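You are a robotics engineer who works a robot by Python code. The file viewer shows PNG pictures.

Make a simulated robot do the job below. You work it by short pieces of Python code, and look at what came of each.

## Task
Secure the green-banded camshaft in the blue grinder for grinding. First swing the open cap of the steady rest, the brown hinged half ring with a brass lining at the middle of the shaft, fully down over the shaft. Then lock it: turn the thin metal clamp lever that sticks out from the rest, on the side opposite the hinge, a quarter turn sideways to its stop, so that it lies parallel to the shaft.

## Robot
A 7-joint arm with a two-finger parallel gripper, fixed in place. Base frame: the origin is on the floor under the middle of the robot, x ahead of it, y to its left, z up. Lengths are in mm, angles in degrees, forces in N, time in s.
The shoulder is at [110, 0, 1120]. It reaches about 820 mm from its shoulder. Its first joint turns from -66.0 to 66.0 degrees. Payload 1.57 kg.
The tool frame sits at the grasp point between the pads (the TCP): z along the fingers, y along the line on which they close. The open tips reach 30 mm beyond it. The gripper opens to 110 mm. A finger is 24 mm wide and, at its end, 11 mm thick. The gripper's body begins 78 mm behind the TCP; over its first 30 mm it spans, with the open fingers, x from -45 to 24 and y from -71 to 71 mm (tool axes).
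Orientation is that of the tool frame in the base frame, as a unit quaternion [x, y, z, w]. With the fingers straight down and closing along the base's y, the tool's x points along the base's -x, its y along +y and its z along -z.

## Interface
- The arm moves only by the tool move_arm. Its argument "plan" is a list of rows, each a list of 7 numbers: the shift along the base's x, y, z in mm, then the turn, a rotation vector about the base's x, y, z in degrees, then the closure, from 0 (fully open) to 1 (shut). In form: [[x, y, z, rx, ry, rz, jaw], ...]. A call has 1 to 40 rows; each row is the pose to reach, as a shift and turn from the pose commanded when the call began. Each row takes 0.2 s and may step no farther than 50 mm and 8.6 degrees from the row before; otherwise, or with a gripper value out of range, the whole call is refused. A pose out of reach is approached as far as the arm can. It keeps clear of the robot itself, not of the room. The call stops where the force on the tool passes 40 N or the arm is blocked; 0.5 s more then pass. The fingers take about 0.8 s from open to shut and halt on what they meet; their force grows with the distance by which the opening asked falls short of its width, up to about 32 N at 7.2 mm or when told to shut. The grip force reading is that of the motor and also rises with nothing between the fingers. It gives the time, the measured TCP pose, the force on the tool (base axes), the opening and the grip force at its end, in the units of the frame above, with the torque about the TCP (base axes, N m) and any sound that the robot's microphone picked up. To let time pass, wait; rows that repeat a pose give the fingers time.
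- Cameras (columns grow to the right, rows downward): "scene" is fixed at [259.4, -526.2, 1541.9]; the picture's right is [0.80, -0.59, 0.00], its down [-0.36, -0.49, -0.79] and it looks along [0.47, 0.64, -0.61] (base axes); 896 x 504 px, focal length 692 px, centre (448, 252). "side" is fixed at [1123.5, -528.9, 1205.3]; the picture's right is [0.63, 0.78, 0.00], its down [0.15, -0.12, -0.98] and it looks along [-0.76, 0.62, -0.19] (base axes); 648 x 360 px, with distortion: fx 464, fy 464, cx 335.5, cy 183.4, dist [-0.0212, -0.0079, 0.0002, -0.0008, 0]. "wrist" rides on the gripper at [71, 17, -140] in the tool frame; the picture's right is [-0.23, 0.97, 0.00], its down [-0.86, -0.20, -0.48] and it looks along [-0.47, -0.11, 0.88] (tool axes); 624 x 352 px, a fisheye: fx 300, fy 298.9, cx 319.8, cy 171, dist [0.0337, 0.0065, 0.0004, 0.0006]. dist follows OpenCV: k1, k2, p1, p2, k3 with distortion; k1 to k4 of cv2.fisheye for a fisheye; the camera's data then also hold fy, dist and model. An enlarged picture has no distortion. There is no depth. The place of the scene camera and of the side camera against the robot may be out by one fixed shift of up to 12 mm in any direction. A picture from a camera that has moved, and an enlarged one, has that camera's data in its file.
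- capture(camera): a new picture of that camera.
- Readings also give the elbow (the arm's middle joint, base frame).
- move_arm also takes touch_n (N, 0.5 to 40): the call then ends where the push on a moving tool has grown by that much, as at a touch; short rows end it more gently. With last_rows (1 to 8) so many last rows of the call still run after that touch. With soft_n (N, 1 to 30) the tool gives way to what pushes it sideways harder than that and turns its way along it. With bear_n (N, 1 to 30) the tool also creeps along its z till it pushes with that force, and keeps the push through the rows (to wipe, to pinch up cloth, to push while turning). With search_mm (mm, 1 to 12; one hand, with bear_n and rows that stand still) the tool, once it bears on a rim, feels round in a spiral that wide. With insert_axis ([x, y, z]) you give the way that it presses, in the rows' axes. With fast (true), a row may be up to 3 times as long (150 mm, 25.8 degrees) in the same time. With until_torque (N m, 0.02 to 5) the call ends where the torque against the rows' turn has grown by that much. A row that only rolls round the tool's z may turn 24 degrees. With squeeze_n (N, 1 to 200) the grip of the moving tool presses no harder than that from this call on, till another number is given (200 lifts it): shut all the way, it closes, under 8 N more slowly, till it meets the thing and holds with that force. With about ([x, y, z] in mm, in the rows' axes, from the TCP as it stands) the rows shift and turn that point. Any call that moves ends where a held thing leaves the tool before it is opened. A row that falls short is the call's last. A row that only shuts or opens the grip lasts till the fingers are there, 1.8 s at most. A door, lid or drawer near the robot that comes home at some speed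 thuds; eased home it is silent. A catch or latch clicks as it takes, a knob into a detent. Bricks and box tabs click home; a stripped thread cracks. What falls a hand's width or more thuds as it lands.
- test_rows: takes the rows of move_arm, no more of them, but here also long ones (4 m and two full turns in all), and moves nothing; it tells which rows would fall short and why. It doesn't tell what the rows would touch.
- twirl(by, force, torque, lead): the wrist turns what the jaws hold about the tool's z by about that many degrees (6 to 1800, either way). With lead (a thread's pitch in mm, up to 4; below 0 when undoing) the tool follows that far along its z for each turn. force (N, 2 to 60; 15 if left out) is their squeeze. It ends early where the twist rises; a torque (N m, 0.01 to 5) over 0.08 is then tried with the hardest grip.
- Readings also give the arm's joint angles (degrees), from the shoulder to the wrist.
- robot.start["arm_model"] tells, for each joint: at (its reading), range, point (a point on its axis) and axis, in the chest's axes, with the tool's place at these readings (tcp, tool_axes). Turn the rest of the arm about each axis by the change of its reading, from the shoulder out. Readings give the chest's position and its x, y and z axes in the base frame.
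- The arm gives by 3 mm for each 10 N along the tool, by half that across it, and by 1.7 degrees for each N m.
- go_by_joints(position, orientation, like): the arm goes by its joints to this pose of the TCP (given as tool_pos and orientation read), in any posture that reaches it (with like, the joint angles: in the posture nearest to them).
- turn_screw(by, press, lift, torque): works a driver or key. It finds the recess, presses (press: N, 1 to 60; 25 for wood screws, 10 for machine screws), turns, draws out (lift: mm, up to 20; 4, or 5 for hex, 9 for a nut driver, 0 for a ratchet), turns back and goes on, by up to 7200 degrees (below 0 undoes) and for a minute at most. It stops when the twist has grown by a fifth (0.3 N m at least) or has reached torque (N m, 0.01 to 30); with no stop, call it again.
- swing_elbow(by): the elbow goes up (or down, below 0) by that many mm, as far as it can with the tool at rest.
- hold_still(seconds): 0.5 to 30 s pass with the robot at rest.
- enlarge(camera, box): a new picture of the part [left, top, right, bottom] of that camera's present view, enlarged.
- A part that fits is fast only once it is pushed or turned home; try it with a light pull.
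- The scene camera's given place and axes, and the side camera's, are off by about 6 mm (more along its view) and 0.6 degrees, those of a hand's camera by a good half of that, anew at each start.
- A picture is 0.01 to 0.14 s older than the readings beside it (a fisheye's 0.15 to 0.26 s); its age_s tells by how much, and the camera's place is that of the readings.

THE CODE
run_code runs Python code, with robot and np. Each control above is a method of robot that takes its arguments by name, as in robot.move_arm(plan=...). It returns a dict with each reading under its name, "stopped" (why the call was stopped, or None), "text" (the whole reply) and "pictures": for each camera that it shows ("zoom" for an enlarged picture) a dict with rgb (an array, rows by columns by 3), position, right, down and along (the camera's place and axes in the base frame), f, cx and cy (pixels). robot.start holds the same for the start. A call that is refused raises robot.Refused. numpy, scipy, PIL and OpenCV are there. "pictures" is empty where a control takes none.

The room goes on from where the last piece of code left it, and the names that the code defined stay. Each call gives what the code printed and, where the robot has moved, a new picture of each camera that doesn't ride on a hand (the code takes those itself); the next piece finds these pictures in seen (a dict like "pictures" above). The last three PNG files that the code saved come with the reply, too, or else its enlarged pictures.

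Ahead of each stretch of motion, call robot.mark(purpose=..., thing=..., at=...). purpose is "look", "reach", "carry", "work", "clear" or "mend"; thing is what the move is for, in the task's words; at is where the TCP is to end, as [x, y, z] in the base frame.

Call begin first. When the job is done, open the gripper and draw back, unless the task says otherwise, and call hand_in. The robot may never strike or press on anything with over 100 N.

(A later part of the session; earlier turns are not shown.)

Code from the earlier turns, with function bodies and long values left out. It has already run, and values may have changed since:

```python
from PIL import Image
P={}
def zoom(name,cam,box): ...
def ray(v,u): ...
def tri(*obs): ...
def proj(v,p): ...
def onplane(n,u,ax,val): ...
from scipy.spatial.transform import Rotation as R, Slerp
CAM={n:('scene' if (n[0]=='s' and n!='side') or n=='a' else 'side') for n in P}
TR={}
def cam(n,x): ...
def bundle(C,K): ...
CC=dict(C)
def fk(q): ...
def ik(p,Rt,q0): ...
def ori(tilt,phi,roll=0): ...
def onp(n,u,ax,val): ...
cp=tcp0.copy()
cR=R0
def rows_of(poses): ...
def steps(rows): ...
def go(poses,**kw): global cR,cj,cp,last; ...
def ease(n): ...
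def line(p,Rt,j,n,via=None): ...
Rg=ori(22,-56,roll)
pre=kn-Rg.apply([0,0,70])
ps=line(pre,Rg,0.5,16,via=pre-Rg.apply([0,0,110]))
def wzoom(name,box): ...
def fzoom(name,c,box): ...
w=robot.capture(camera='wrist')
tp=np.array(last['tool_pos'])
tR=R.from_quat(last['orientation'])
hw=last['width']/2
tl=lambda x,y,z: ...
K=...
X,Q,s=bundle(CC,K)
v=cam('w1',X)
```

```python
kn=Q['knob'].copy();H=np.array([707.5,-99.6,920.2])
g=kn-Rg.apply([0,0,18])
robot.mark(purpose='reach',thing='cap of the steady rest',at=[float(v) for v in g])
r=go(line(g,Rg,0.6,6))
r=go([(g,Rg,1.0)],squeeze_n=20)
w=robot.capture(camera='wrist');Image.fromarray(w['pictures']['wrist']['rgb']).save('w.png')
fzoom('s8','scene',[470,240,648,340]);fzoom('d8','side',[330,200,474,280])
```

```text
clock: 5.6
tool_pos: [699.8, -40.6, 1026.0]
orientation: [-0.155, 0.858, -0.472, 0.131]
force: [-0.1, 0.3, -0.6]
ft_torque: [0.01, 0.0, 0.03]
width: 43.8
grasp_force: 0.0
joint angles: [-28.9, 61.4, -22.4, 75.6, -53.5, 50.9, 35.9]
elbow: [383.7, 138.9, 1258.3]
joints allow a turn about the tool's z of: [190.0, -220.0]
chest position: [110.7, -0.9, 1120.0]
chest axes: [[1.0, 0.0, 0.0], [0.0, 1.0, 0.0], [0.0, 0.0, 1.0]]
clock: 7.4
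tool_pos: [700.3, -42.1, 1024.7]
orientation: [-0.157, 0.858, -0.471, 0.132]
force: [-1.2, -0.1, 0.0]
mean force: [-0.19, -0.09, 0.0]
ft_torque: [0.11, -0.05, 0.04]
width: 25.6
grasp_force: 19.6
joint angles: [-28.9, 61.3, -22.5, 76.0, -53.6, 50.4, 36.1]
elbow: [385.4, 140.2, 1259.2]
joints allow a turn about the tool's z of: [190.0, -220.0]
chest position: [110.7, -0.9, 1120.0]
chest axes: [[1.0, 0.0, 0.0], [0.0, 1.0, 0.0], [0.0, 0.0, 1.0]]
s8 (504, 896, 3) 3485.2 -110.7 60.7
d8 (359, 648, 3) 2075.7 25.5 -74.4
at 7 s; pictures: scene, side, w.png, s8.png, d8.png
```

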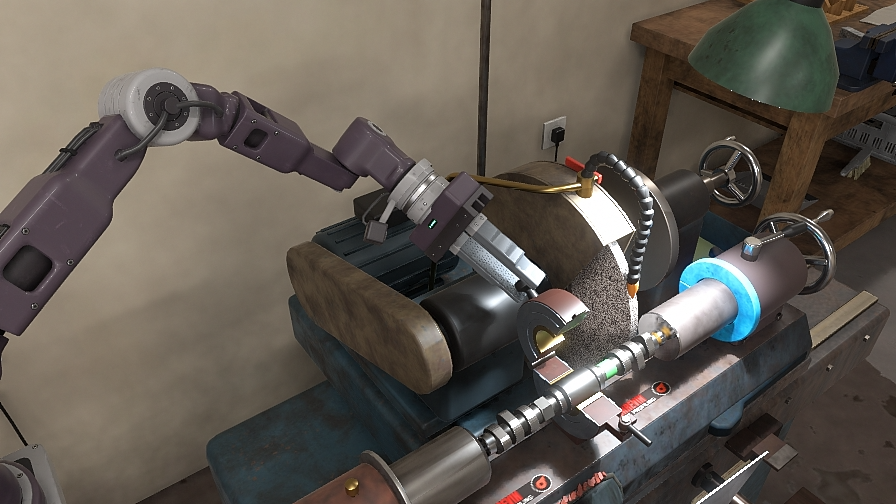

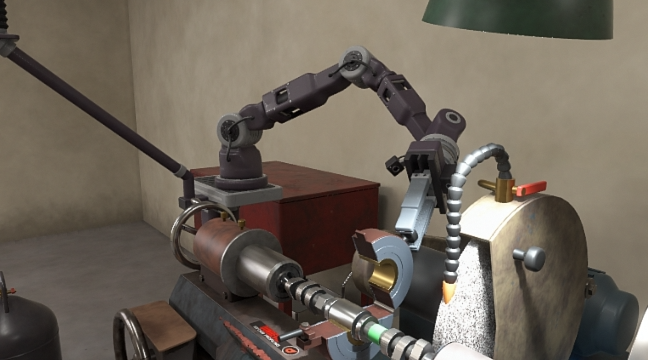

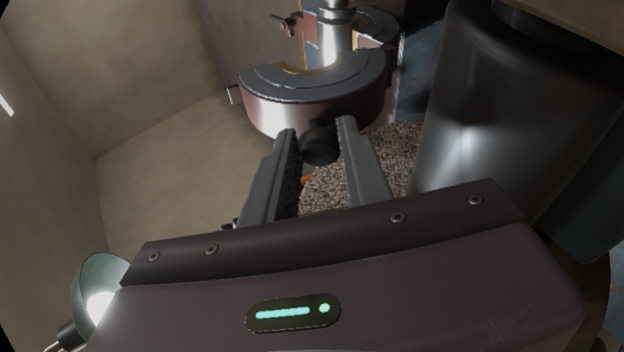

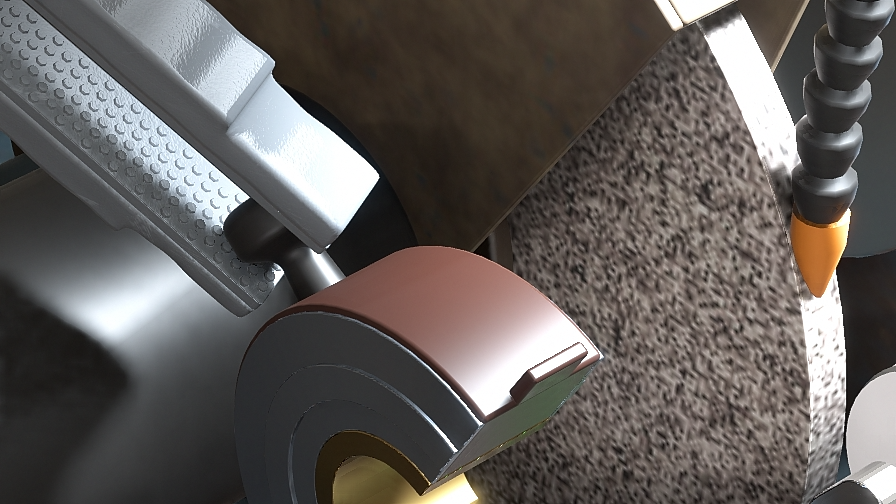

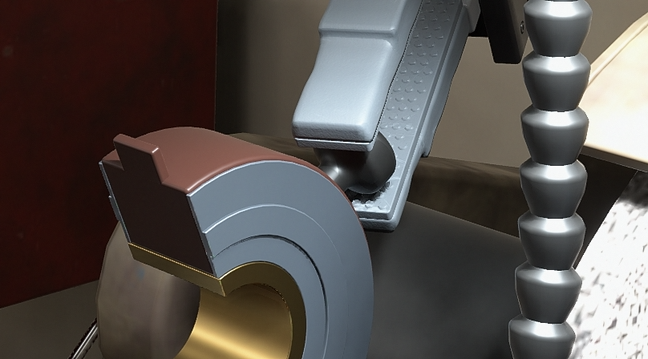

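```python
def arc(th):
    r=R.from_euler('x',th,degrees=True);return (H+r.apply(g-H),r*Rg,1.0)
t=robot.test_rows(plan=rows_of([arc(a) for a in np.linspace(5,70,14)]));print(t['text'])
assert 'every row is in reach' in t['text']
robot.mark(purpose='work',thing='cap of the steady rest',at=[float(v) for v in arc(67)[0]])
r=go([arc(62*s) for s in ease(16)])
if not r['stopped'] and np.linalg.norm(r['force'])<20:
    r=go([arc(a) for a in np.linspace(63,69,7)],touch_n=8)
tp=np.array(last['tool_pos']);an=lambda p:np.degrees(np.arctan2(p[2]-H[2],p[1]-H[1]));print('swung',an(tp)-an(g))
w=robot.capture(camera='wrist');Image.fromarray(w['pictures']['wrist']['rgb']).save('w.png')
fzoom('s9','scene',[510,350,688,450]);fzoom('d9','side',[268,280,412,360])
```

```text
every row is in reach
clock: 11.0
tool_pos: [700.7, -163.7, 1018.5]
orientation: [-0.067, 0.978, 0.04, 0.191]
force: [-0.8, 1.0, -8.4]
ft_torque: [0.1, 0.07, 0.16]
width: 25.6
grasp_force: 20.4
joint angles: [26.7, 55.8, 28.3, 55.4, -15.4, 52.4, -14.6]
elbow: [376.3, -119.2, 1289.6]
joints allow a turn about the tool's z of: [210.0, -180.0]
chest position: [110.8, -0.9, 1120.0]
chest axes: [[1.0, 0.0, -0.0001], [0.0, 1.0, 0.0], [0.0001, 0.0, 1.0]]
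clock: 12.6
tool_pos: [700.3, -167.9, 1015.3]
orientation: [-0.062, 0.976, 0.075, 0.195]
force: [-5.1, 3.4, -5.2]
ft_torque: [0.12, 0.15, 0.11]
width: 25.6
grasp_force: 19.9
joint angles: [29.3, 58.5, 31.7, 50.9, -13.4, 56.0, -17.3]
elbow: [377.2, -135.2, 1276.8]
joints allow a turn about the tool's z of: [210.0, -180.0]
chest position: [110.7, -0.9, 1120.0]
chest axes: [[1.0, 0.0, 0.0], [0.0, 1.0, 0.0], [0.0, 0.0, 1.0]]
stopped in row 6: the force on the tool changed by as much as was asked; the commanded pose now lies on the row's line, as far along as the tool got
swung 64.68560215789759
s9 (504, 896, 3) 3485.2 -312.1 -493.0
d9 (359, 648, 3) 2069.1 303.4 -431.2
at 13 s; pictures: scene, side, w.png, s9.png, d9.png
```

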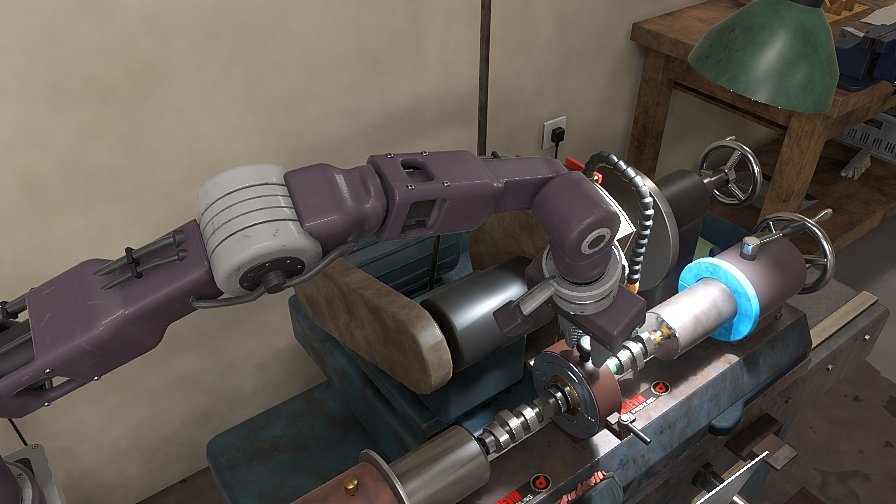

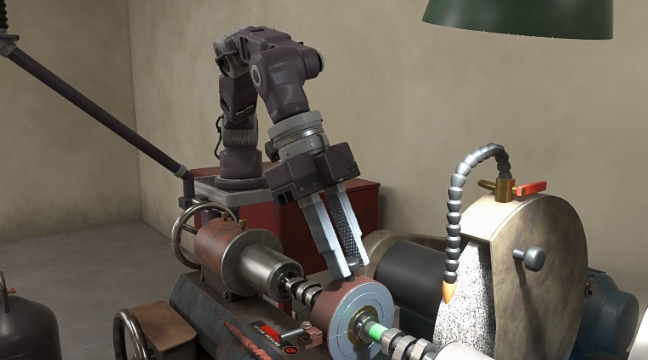

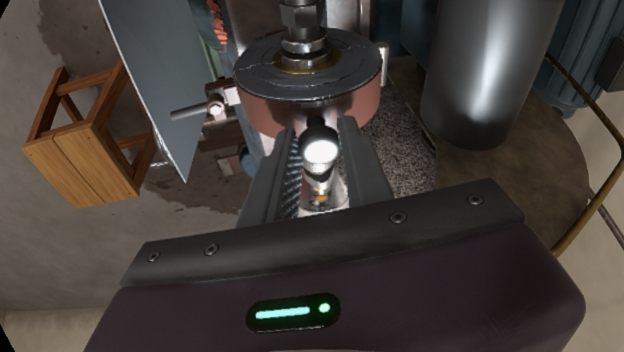

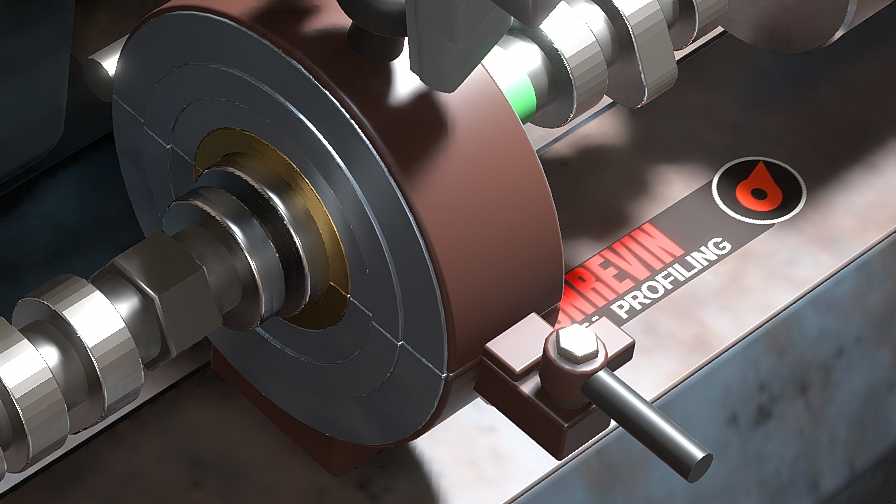

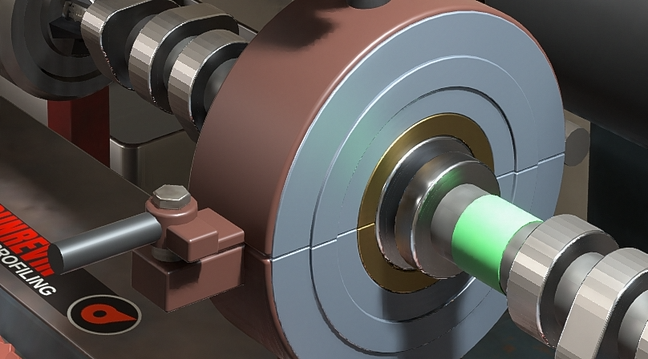

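```python
wzoom('w2',[160,55,270,150])
for k in ('bolt','leverend'):print(k,[np.round(proj(cam(n,X),Q[k])) for n in('w2','s9','d9')])
fzoom('s10','scene',[575,390,724,474]);fzoom('d10','side',[268,300,376,360])
```

```text
w2 (624, 624, 3) 1400.9 858.5 674.5
bolt [array([333., 371.]), array([588., 353.]), array([162., 201.])]
leverend [array([ 86., 389.]), array([711., 484.]), array([ 43., 268.])]
s10 (504, 896, 3) 4154.2 -761.0 -828.0
d10 (359, 648, 3) 2757.8 404.3 -693.8
at 13 s; pictures: w2.png, s10.png, d10.png
```

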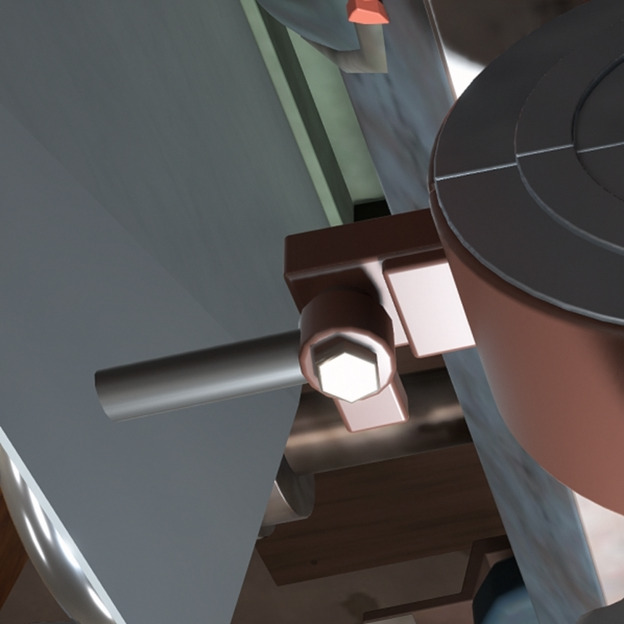

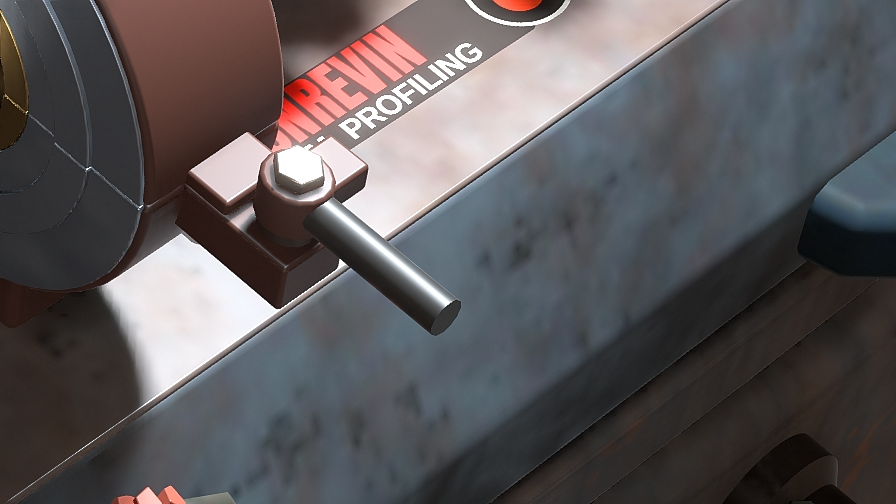

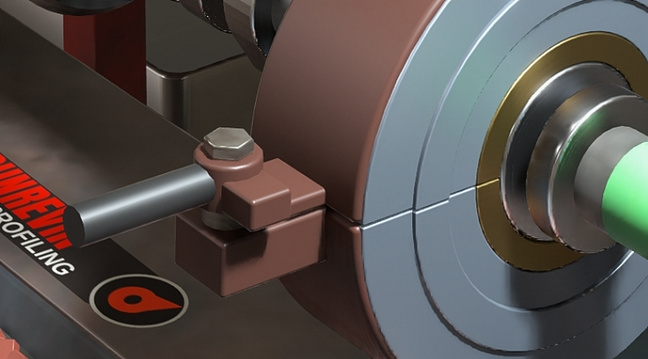

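```python
import cv2
for c in('scene','side'):
    n=robot.capture(camera=c)['pictures'][c]['rgb'];o=robot.start['pictures'][c]['rgb']
    d=np.clip(np.abs(n.astype(int)-o.astype(int))*4,0,255).astype(np.uint8)
    Image.fromarray(d).resize((d.shape[1]*3//2,d.shape[0]*3//2)).save('diff_'+c+'.png')
def tri2(*obs):
    A=np.zeros((3,3));B=np.zeros(3);rs=[]
    for n,u in obs:
        o,d=ray(cam(n,X),u);M=np.eye(3)-np.outer(d,d);A+=M;B+=M@o;rs.append((o,M))
    p=np.linalg.solve(A,B)
    return np.round(p,1),[round(float(np.linalg.norm(M@(p-o))),1) for o,M in rs]
print('bolt',tri2(('s10',(299,165)),('d10',(228,137)),('w2',(348,377))))
print('end',tri2(('s10',(446,317)),('d10',(72,227)),('w2',(103,396))))
print('logo before',tri2(('s2',(731,111)),('d2',(133,316))),'now',tri2(('s9',(759,190)),('d10',(138,300))))
```

```text
bolt (array([ 707.2, -231.9,  940.8]), [0.5, 0.3, 0.6])
end (array([ 707.3, -268.1,  934.4]), [0.5, 0.3, 0.5])
logo before (array([ 748.8, -259. ,  952.2]), [23.7, 23.7]) now (array([ 748.5, -257.8,  952.6]), [23.7, 23.7])
at 13 s; pictures: diff_scene.png, diff_side.png
```

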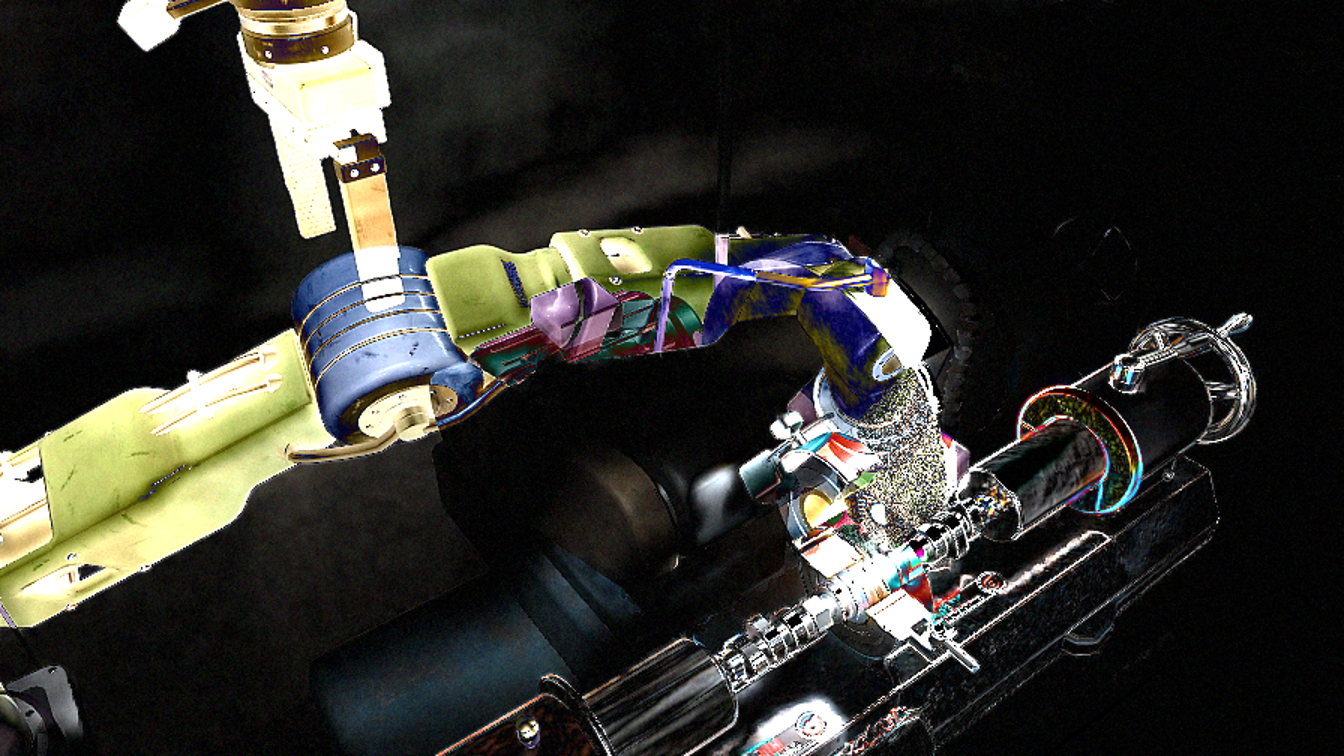

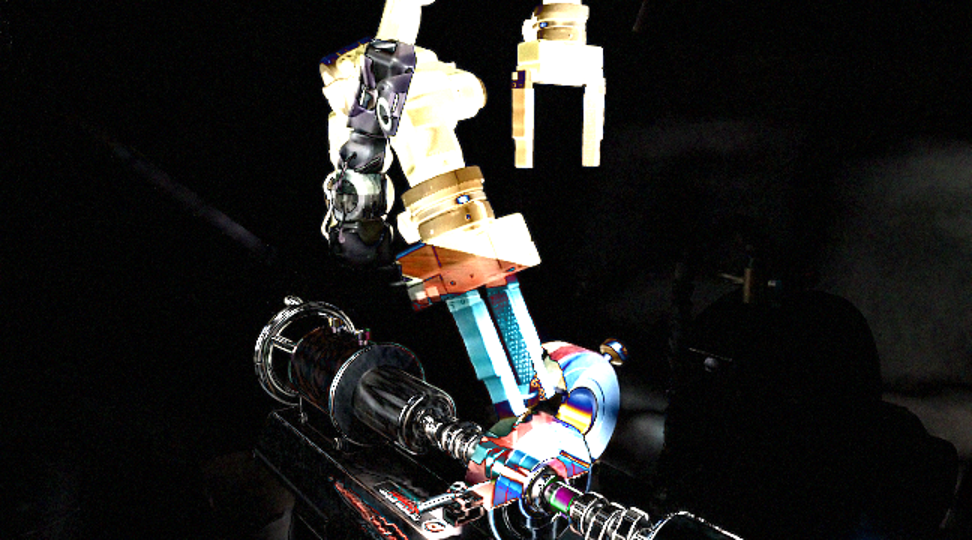

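```python
piv=np.array([707.2,-231.9,934.0]);ctr=np.array([707.3,-157.0,921.5])
knc=np.array(last['tool_pos'])+R.from_quat(last['orientation']).apply([0,0,18]);print('knob now',knc)
def cloud(j):
    h=55*(1-j);pts=[]
    for sg in(1,-1):
        for z in np.arange(30,-79,-3.):
            th=11 if z>-8 else 17
            for x in np.linspace(-12,12,9):
                for y in np.linspace(0,th,4):pts.append((x,sg*(h+y),z))
    for x in np.linspace(-45,24,10):
        for y in np.linspace(-71,71,15):pts.append((x,y,-78))
    return np.array(pts)
def cyl(p,c,ax,r,hl):
    d=p-c;a=d@ax;q=np.c_[np.linalg.norm(d-np.outer(a,ax),axis=1)-r,np.abs(a)-hl]
    return (np.linalg.norm(np.maximum(q,0),axis=1)+np.minimum(q.max(1),0)).min()
def box(p,c,h):
    q=np.abs(p-c)-h;return (np.linalg.norm(np.maximum(q,0),axis=1)+np.minimum(q.max(1),0)).min()
def clear(pose,th=0):
    p=pose[0]+pose[1].apply(cloud(pose[2]));u=np.array([np.sin(np.radians(th)),-np.cos(np.radians(th)),0])
    return np.round([cyl(p,knc,np.array([0,-.12,.99]),13,7),cyl(p,ctr,np.array([1.,0,0]),55,19),box(p,piv+[0,7,-18],[10,14,6.5]),cyl(p,piv,np.array([0,0,1.]),6.7,7),cyl(p,piv+18*u,u,3.75,18.3)],1)
def push(th,off=0,rho=27):
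    t=np.radians(th);u=np.array([np.sin(t),-np.cos(t),0])
    Rt=ori(28,0,10-50*th/90);z=Rt.apply([0,0,1])
    n=np.cross(u,z);n/=np.linalg.norm(n)
    if n@np.array([np.cos(t),np.sin(t),0])<0:n=-n
    rc=2.0
    c=piv+rho*u-n*(3.75+rc+off)
    return (c-Rt.apply([-12+rc,11-rc,22]),Rt,1.0)
for th in(0,15,30,45,60,75,90,97):
    po=push(th);print(th,np.round(po[0],1),clear(po,min(th,90)))
tgt=push(0,off=9)
def bez(tgt,n,a,b,j0):
    P0=cp;P1=cp-cR.apply([0,0,a]);P3=tgt[0];P2=P3-tgt[1].apply([0,0,b])+[0,-12,0]
    sl=Slerp([0,1],R.concatenate([cR,tgt[1]]))
    return [((1-s)**3*P0+3*s*(1-s)**2*P1+3*s*s*(1-s)*P2+s**3*P3,sl(min(s,1)),float(j0+(tgt[2]-j0)*np.clip((s-.25)/.35,0,1))) for s in ease(n)]
ps=bez(tgt,15,85,140,0.6)
for po in ps:print(np.round(po[0]),round(po[2],2),clear(po),clear((po[0],po[1],0.6))[:2])
print(steps(rows_of(ps)))
print(robot.test_rows(plan=rows_of(ps+[push(t) for t in range(0,101,10)]))['text'])
```

```text
knob now [ 706.98365214 -164.82977492  998.87129001]
0 [ 681.7 -266.   945.4] [42.2 41.3 15.9 18.4 -0.2]
15 [ 689.9 -268.   946. ] [37.8 44.1 17.9 18.6 -0.3]
30 [ 698.  -268.   946.8] [32.4 43.8 17.3 17.6 -0.5]
45 [ 705.7 -266.1  948. ] [27.  40.5 15.8 15.9 -0.6]
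60 [ 712.5 -262.4  949.3] [22.2 36.2 14.1 13.9 -0.7]
75 [ 718.1 -257.3  950.9] [19.5 31.1 12.1 11.7 -0.7]
90 [ 722.2 -251.   952.5] [19.9 25.2 10.2  9.3 -0.7]
97 [ 723.5 -247.7  953.3] [20.5 22.2  9.3  8.2 -2.4]
[ 699. -168. 1018.] 0.6 [ 8.9 13.1 60.9 49.7 56.2] [ 8.9 13.1]
[ 696. -170. 1025.] 0.6 [ 8.3 19.9 67.4 54.9 61. ] [ 8.3 19.9]
[ 691. -174. 1035.] 0.6 [ 6.9 29.1 76.7 62.8 68.4] [ 6.9 29.1]
[ 683. -181. 1045.] 0.6 [14.5 39.7 87.4 72.2 77.4] [14.5 39.7]
[ 674. -191. 1054.] 0.6 [25.1 50.4 97.7 81.2 86.3] [25.1 50.4]
[ 664. -204. 1058.] 0.71 [ 34.4  59.2 105.5  89.3  94.6] [34.3 59.1]
[ 654. -219. 1057.] 0.83 [ 43.5  65.4 108.2  92.7  98.1] [39.5 63.4]
[ 648. -234. 1049.] 0.95 [ 56.1  69.3 104.6  89.9  94.6] [44. 63.]
[ 645. -248. 1035.] 1.0 [67.6 68.8 94.2 79.5 83.6] [49.2 58. ]
[ 646. -258. 1016.] 1.0 [76.5 63.4 77.3 63.4 66.8] [56.1 49.2]
[ 651. -264.  995.] 1.0 [83.3 56.  57.4 45.6 47. ] [62.4 38.6]
[ 658. -267.  974.] 1.0 [75.4 49.1 38.1 30.3 26.7] [62.7 29.2]
[ 666. -267.  957.] 1.0 [58.4 44.8 23.7 23.4 11.7] [58.4 23.2]
[ 672. -266.  945.] 1.0 [47.  43.  18.2 20.7  8.7] [47. 21.]
[ 674. -266.  941.] 1.0 [43.1 42.7 17.5 20.4  8.7] [43.1 20.7]
(array([ 2.8,  7.9, 11.9, 14.7, 16.3, 17.1, 17.7, 18.4, 19.7, 21.4, 22.6,
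       22.1, 18.9, 12.8,  4.6]), array([0.2, 0.6, 1. , 1.3, 1.6, 1.8, 1.9, 2. , 1.9, 1.8, 1.6, 1.3, 1. ,
       0.6, 0.2]))
every row is in reach
at 13 s; pictures: scene, side
```

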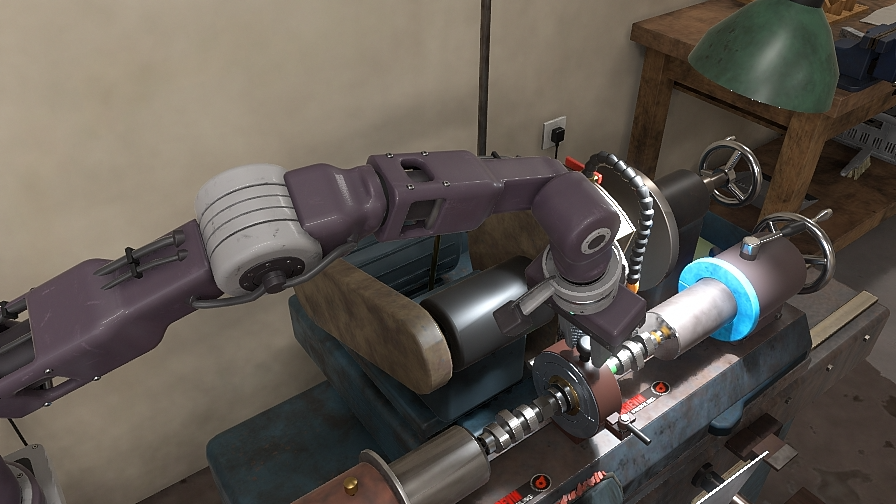

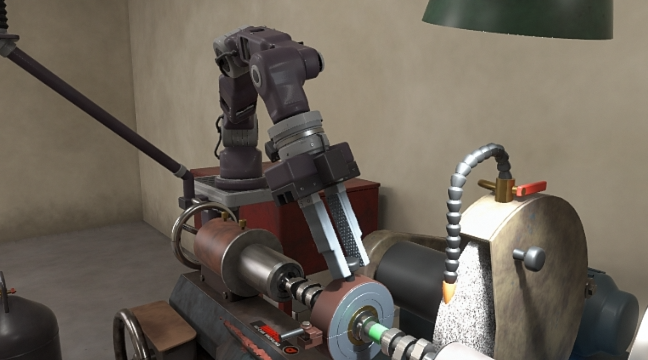

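```python
robot.mark(purpose='clear',thing='cap of the steady rest',at=[float(v) for v in cp])
r=go([(cp,cR,0.58)])
print(cp,cR.as_quat())
wzoom('w3',[160,55,270,150]);fzoom('s11','scene',[575,390,724,474]);fzoom('d11','side',[268,300,376,360])
```

```text
clock: 14.9
tool_pos: [699.9, -168.8, 1015.5]
orientation: [-0.061, 0.975, 0.078, 0.197]
force: [0.1, -0.5, -0.7]
mean force: [-0.93, 0.83, -0.85]
ft_torque: [0.04, -0.03, -0.01]
width: 46.5
grasp_force: 0.0
joint angles: [29.5, 58.4, 31.9, 51.5, -13.2, 55.4, -17.5]
elbow: [376.0, -132.9, 1276.4]
joints allow a turn about the tool's z of: [210.0, -180.0]
chest position: [110.7, -0.9, 1120.0]
chest axes: [[1.0, 0.0, 0.0], [0.0, 1.0, 0.0], [0.0, 0.0, 1.0]]
[ 700.3 -167.9 1015.3] [-0.06199783  0.97596584  0.07499738  0.19499318]
w3 (624, 624, 3) 1400.9 858.5 674.5
s11 (504, 896, 3) 4154.2 -761.0 -828.0
d11 (359, 648, 3) 2757.8 404.3 -693.8
at 15 s; pictures: scene, side, w3.png, s11.png, d11.png
```

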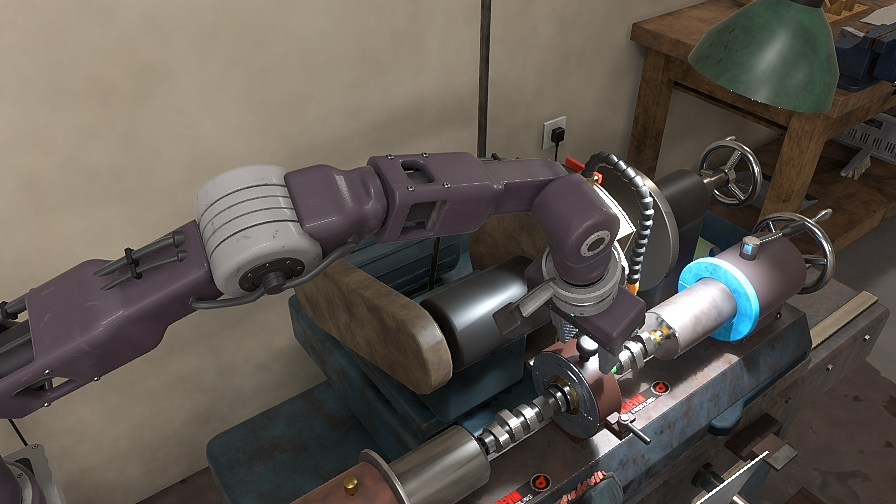

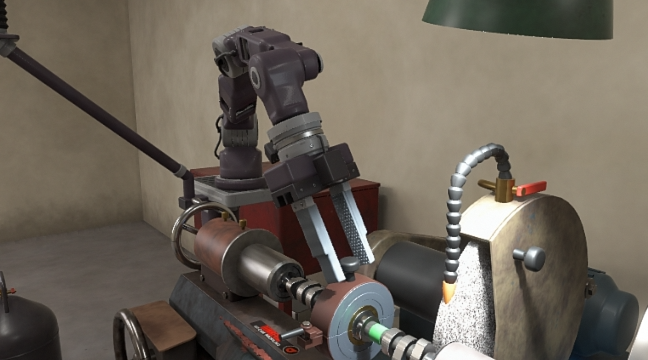

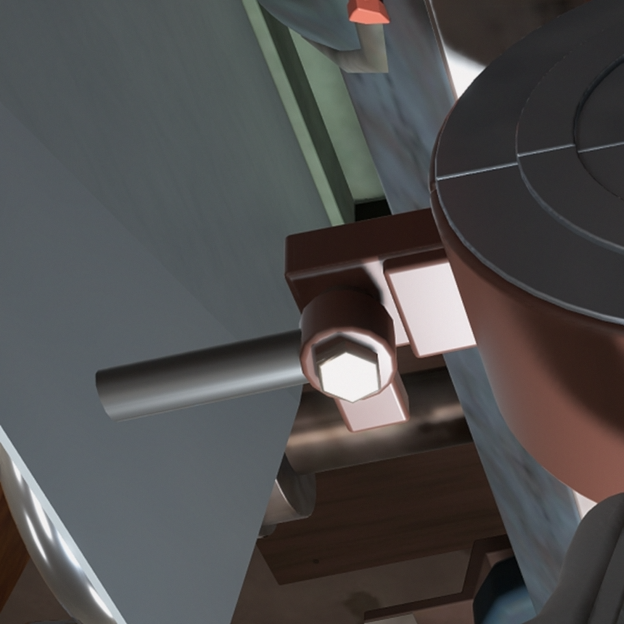

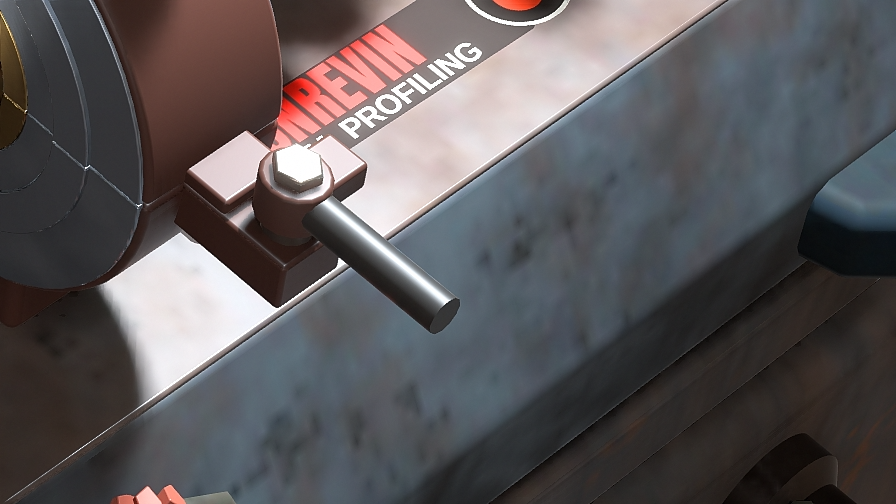

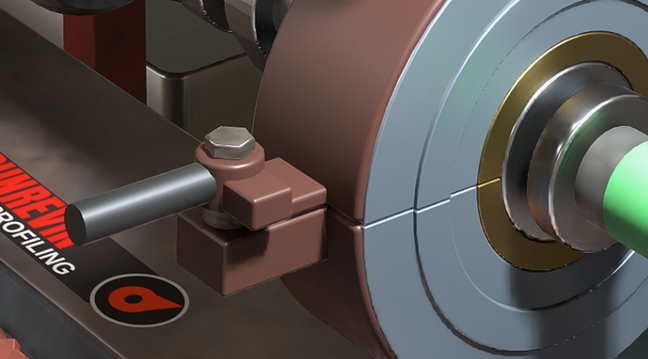

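```python
cp=np.array(last['tool_pos']);cR=R.from_quat(last['orientation'])
piv=np.array([707.2,-231.5,934.2]);tgt=push(0,off=9)
robot.mark(purpose='reach',thing='clamp lever',at=[float(v) for v in tgt[0]])
r=go(bez(tgt,15,85,140,0.58));print(cp,cR.as_quat())
wzoom('w4',[260,70,400,190]);fzoom('s12','scene',[575,390,724,474]);fzoom('d12','side',[250,300,358,360])
```

```text
clock: 18.3
tool_pos: [673.7, -263.5, 941.8]
orientation: [0.086, 0.967, 0.022, 0.24]
force: [0.7, -0.4, 0.8]
ft_torque: [0.0, 0.04, -0.01]
width: 0.0
grasp_force: 13.7
joint angles: [34.6, 59.8, 20.5, 65.7, -9.3, 31.1, -10.8]
elbow: [364.4, -164.6, 1267.7]
joints allow a turn about the tool's z of: [220.0, -200.0]
chest position: [110.7, -0.9, 1120.0]
chest axes: [[1.0, 0.0, 0.0], [0.0, 1.0, 0.0], [0.0, 0.0, 1.0]]
[ 673.77291211 -265.626788    941.34304321] [0.08456684 0.96660346 0.02108488 0.24100131]
w4 (624, 624, 3) 1267.4 264.8 497.3
s12 (504, 896, 3) 4154.2 -761.0 -828.0
d12 (359, 648, 3) 2753.9 511.4 -692.8
at 18 s; pictures: scene, side, w4.png, s12.png, d12.png
```

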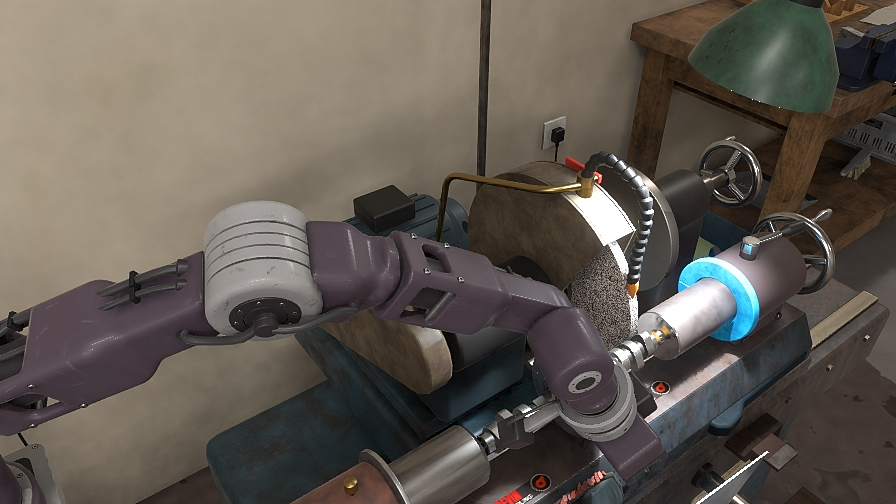

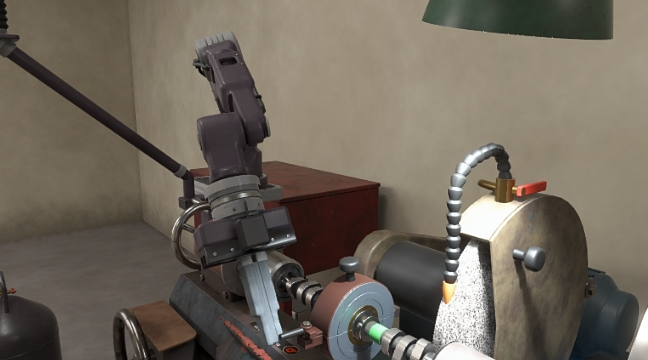

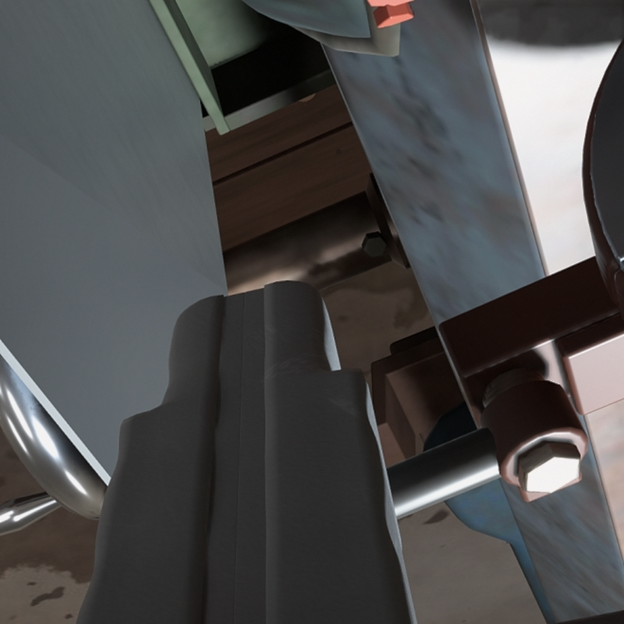

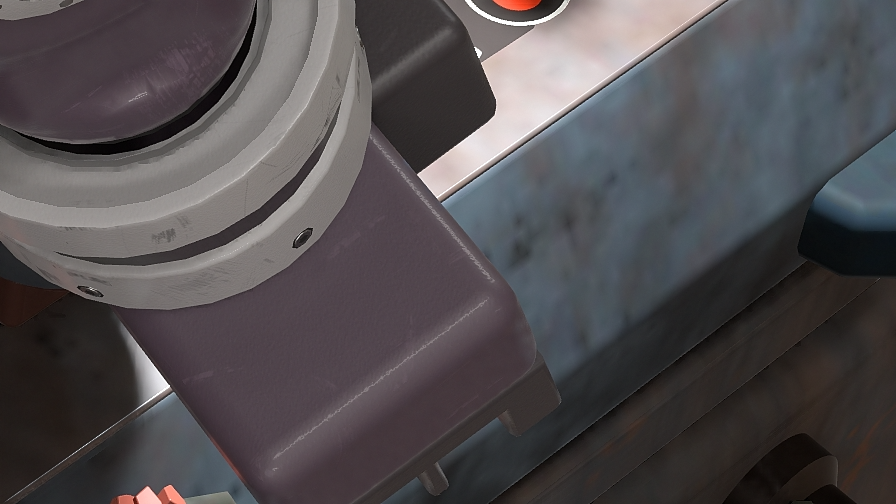

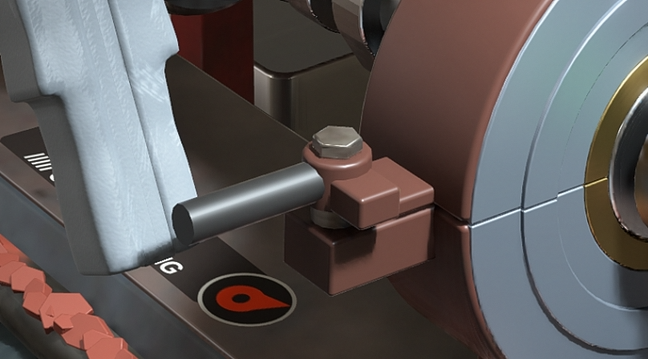

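```python
print('bolt',tri2(('d12',(337,135)),('w4',(552,473))))
v=P['w4'];print(v['position'],P['w3']['position'],P['w1']['position'])
tR=R.from_quat(last['orientation'])
for tp in(np.array(last['tool_pos']),cp):
  print(tR.inv().apply(v['position']-tp))
  for n in('d12','w4'):
    print(n,[(x,y,np.round(proj(cam(n,X),tp+tR.apply([x,y,30])))) for x in(12,-12) for y in(11,0,-11)])
```

```text
bolt (array([ 706.3, -232.1,  939.8]), [1.6, 1.6])
[ 550.1 -236.5 1034.2] [ 581.3 -183.4 1116.9] [ 560.1   86.1 1104.2]
[  69.80072619   15.07454239 -139.44295176]
d12 [(12, 11, array([181., 248.])), (12, 0, array([131., 266.])), (12, -11, array([ 80., 284.])), (-12, 11, array([218., 247.])), (-12, 0, array([167., 266.])), (-12, -11, array([114., 285.]))]
w4 [(12, 11, array([339., 262.])), (12, 0, array([263., 279.])), (12, -11, array([187., 297.])), (-12, 11, array([371., 413.])), (-12, 0, array([300., 429.])), (-12, -11, array([229., 444.]))]
[  70.02989423   17.19476463 -139.87825913]
d12 [(12, 11, array([172., 253.])), (12, 0, array([122., 272.])), (12, -11, array([ 71., 290.])), (-12, 11, array([209., 253.])), (-12, 0, array([157., 272.])), (-12, -11, array([105., 291.]))]
w4 [(12, 11, array([324., 266.])), (12, 0, array([248., 283.])), (12, -11, array([174., 300.])), (-12, 11, array([358., 416.])), (-12, 0, array([286., 432.])), (-12, -11, array([215., 447.]))]
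at 18 s; pictures: none, as the robot has not moved
```

```python
piv=np.array([706.9,-231.5,934.0])
def push2(th,off=0):
    p,Rt,j=push(th,off);return (p+Rt.apply([0,0,3]),Rt,j)
ps=[push2(0,6),push2(0,2)]+[push2(t) for t in(5,13,22,31,40,49,58,66,73,79,84,88,91,94,97,100,103)]
print(clear(push2(90),90),clear(push2(103),90),steps(rows_of(ps)))
robot.mark(purpose='work',thing='clamp lever',at=[float(v) for v in push2(90)[0]])
r=go(ps,touch_n=12)
print([(t,np.round(push2(t)[0],1)) for t in(80,90,100)])
wzoom('w5',[260,70,400,190]);fzoom('s13','scene',[575,370,724,454]);fzoom('d13','side',[268,300,376,360])
```

```text
[17.3 24.7 10.2  9.3 -0.7] [18.1 19.1  8.6  7.1 -2.9] (array([4. , 4. , 4.7, 4.5, 5. , 4.9, 4.8, 4.8, 4.7, 4.2, 3.6, 3.1, 2.6,
       2.1, 1.5, 1.5, 1.5, 1.5, 1.5]), array([0. , 0. , 2.8, 4.4, 5. , 5. , 5. , 5. , 5. , 4.4, 3.9, 3.3, 2.8,
       2.2, 1.7, 1.7, 1.7, 1.7, 1.7]))
clock: 22.6
tool_pos: [726.8, -248.8, 952.7]
orientation: [-0.386, 0.891, -0.097, 0.219]
force: [-0.5, -3.7, -1.6]
ft_torque: [-0.11, 0.06, -0.03]
width: 0.0
grasp_force: 13.5
joint angles: [32.6, 68.1, 33.6, 48.7, -29.0, 43.0, -55.5]
elbow: [384.6, -160.6, 1224.5]
joints allow a turn about the tool's z of: [250.0, -130.0]
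chest position: [110.7, -1.0, 1120.0]
chest axes: [[1.0, 0.0, 0.0], [0.0, 1.0, 0.0001], [0.0, -0.0001, 1.0]]
[(80, array([ 720.8, -254.9,  948.8])), (90, array([ 723.3, -250.6,  949.9])), (100, array([ 725.1, -245.9,  951. ]))]
w5 (624, 624, 3) 1267.4 264.8 497.3
s13 (504, 896, 3) 4154.2 -761.0 -708.0
d13 (359, 648, 3) 2757.8 404.3 -693.8
at 23 s; pictures: scene, side, w5.png, s13.png, d13.png
```

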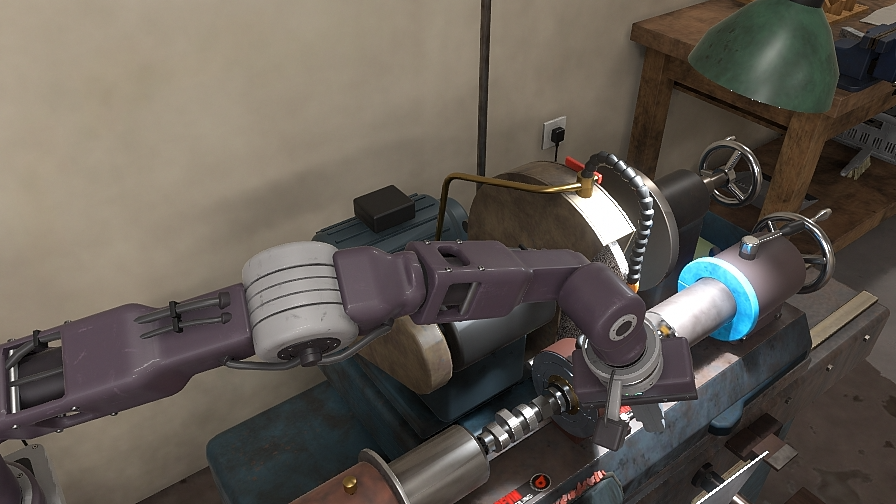

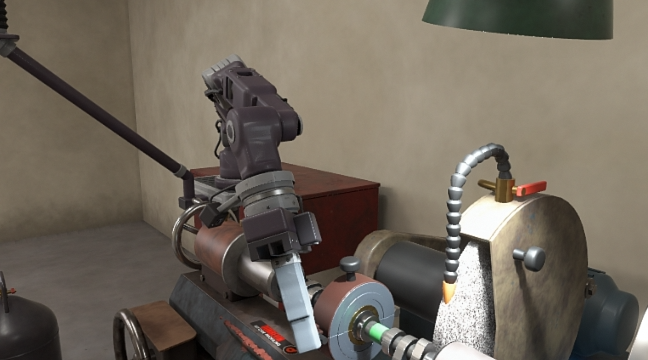

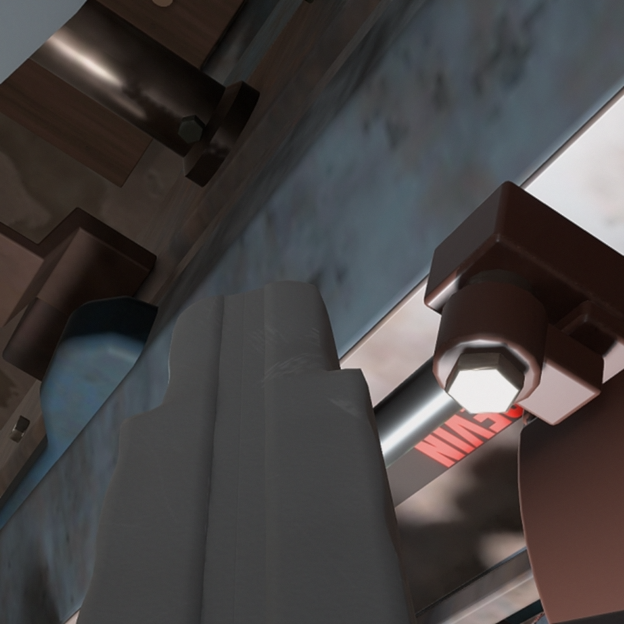

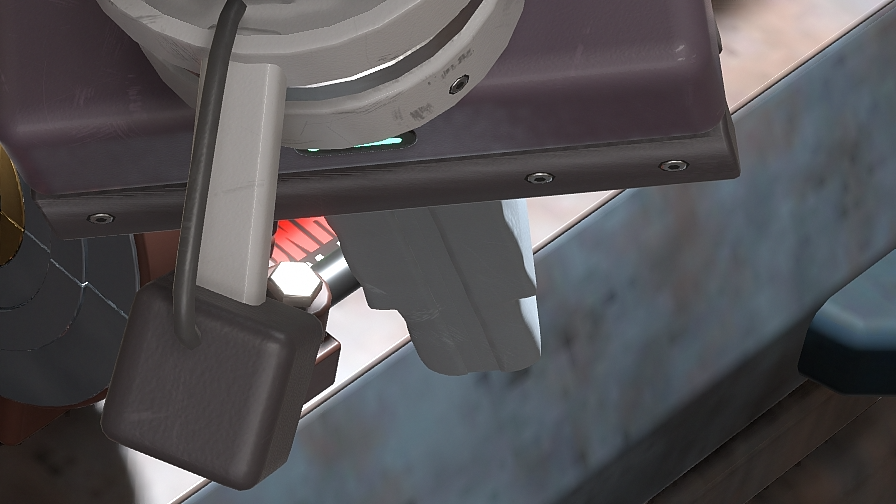

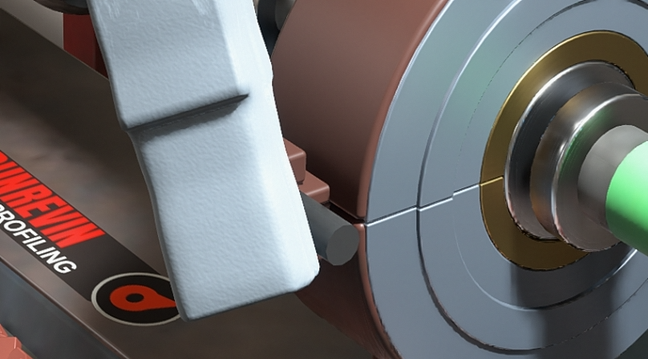

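```python
print('bolt',tri2(('s13',(295,281)),('w5',(484,391))))
pv=np.array([707.25,-231.0,934.5])
print('old end',proj(cam('d10',X),[707.3,-268.1,934.4]),'seen (72,227)')
for th in(75,80,85,90,95):
    t=np.radians(th);u=np.array([np.sin(t),-np.cos(t),0])
    d=proj(cam('w5',X),pv+20*u)-proj(cam('w5',X),pv+8*u)
    print(th,np.round(proj(cam('d13',X),pv+36.3*u),1),np.degrees(np.arctan2(d[1],d[0])))
wzoom('w6',[335,90,410,165])
fzoom('d14','side',[296,322,350,352])
print(cp, R.from_quat(last['orientation']).inv().apply(P['w6']['position']-np.array(last['tool_pos'])))
```

```text
bolt (array([ 695.8, -239. ,  955.7]), [1.3, 1.3])
old end [ 71.4743721  225.56549852] seen (72,227)
75 [297.7 253.2] 156.06757723223842
80 [313.1 249.3] 151.3713796443121
85 [327.8 244.7] 146.39046606960738
90 [341.6 239.5] 141.0976509099461
95 [354.4 233.7] 135.47350746081352
w6 (624, 624, 3) 2327.8 -115.1 667.0
d14 (359, 648, 3) 5507.9 472.2 -1647.8
[ 725.40844769 -244.44164153  951.37173983] [  71.43798572   16.73123958 -139.77760843]
at 23 s; pictures: w6.png, d14.png
```

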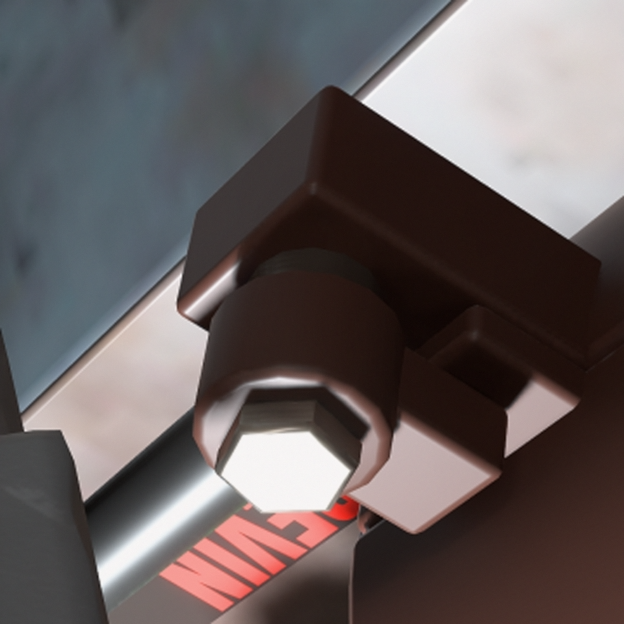

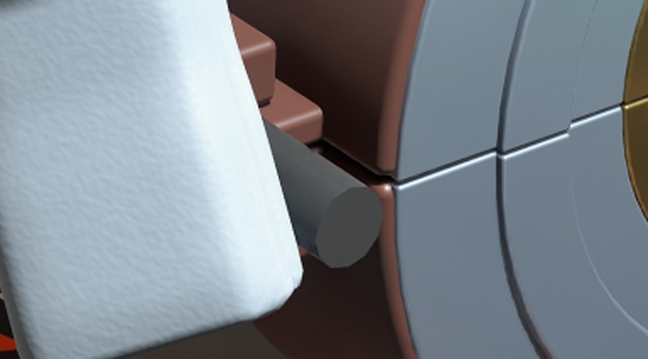

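```python
r=robot.hold_still(seconds=0.5);print(r['text']);last=r
fzoom('d15','side',[296,322,350,352])
```

```text
clock: 23.1
tool_pos: [726.8, -248.7, 952.8]
orientation: [-0.386, 0.891, -0.098, 0.219]
force: [-1.5, -2.9, -1.4]
mean force: [-0.43, -3.33, -1.47]
ft_torque: [-0.09, 0.04, -0.01]
width: 0.0
grasp_force: 13.3
joint angles: [32.6, 68.1, 33.6, 48.7, -29.0, 43.0, -55.5]
elbow: [384.6, -160.6, 1224.5]
chest position: [110.7, -1.0, 1120.0]
chest axes: [[1.0, 0.0, 0.0], [0.0, 1.0, 0.0001], [0.0, -0.0001, 1.0]]
d15 (359, 648, 3) 5507.9 472.2 -1647.8
at 23 s; pictures: scene, side, d15.png
```

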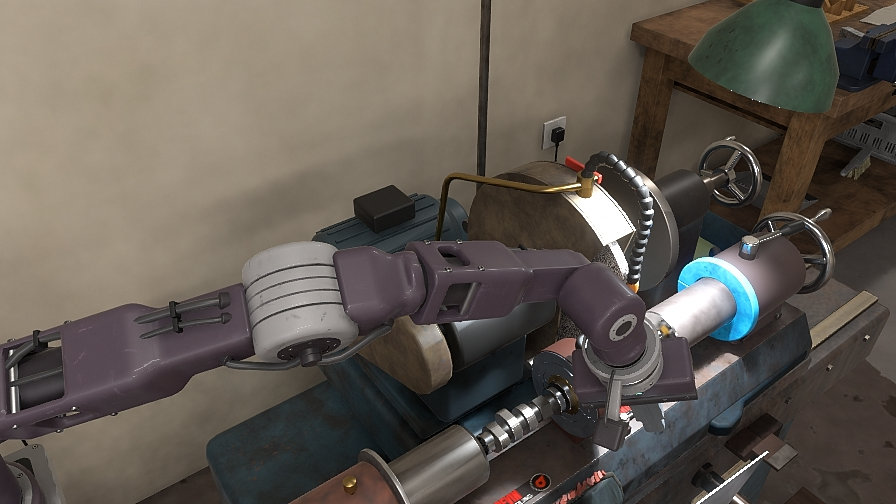

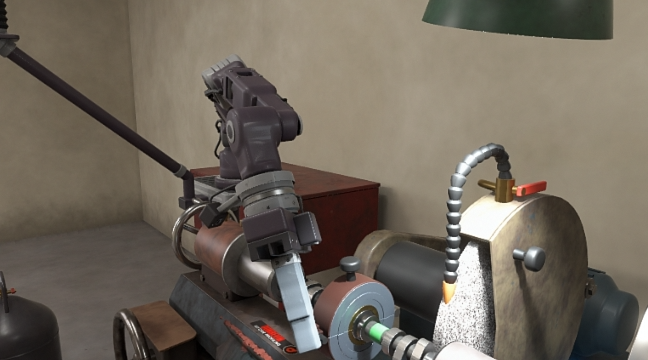

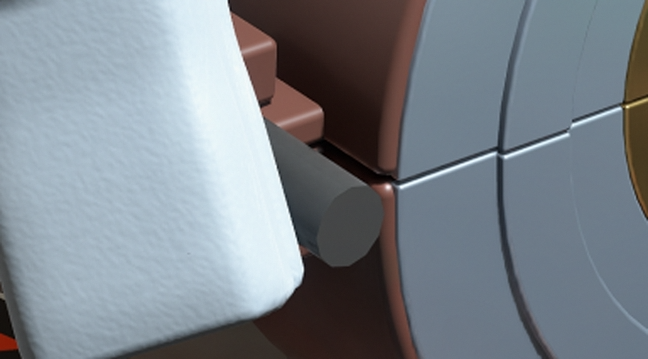

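```python
robot.mark(purpose='work',thing='clamp lever',at=[float(v) for v in cp+[0,1,0]])
r=go([(cp+[0,d,0],cR,1.0) for d in(1.3,2.6,4)],touch_n=5)
fzoom('d16','side',[296,322,350,352]);wzoom('w7',[335,90,410,165])
```

```text
clock: 24.3
tool_pos: [726.3, -249.4, 952.8]
orientation: [-0.386, 0.89, -0.098, 0.22]
force: [-1.0, -2.6, -2.1]
ft_torque: [-0.11, 0.03, -0.02]
width: 0.0
grasp_force: 13.8
joint angles: [32.7, 68.0, 33.7, 48.7, -28.9, 43.0, -55.6]
elbow: [384.6, -160.6, 1224.5]
joints allow a turn about the tool's z of: [250.0, -130.0]
chest position: [110.7, -1.0, 1120.0]
chest axes: [[1.0, 0.0, 0.0], [0.0, 1.0, 0.0001], [0.0, -0.0001, 1.0]]
stopped in row 3: the force on the tool changed by as much as was asked; the commanded pose now lies on the row's line, as far along as the tool got
d16 (359, 648, 3) 5507.9 472.2 -1647.8
w7 (624, 624, 3) 2327.8 -115.1 667.0
at 24 s; pictures: scene, side, d16.png, w7.png
```

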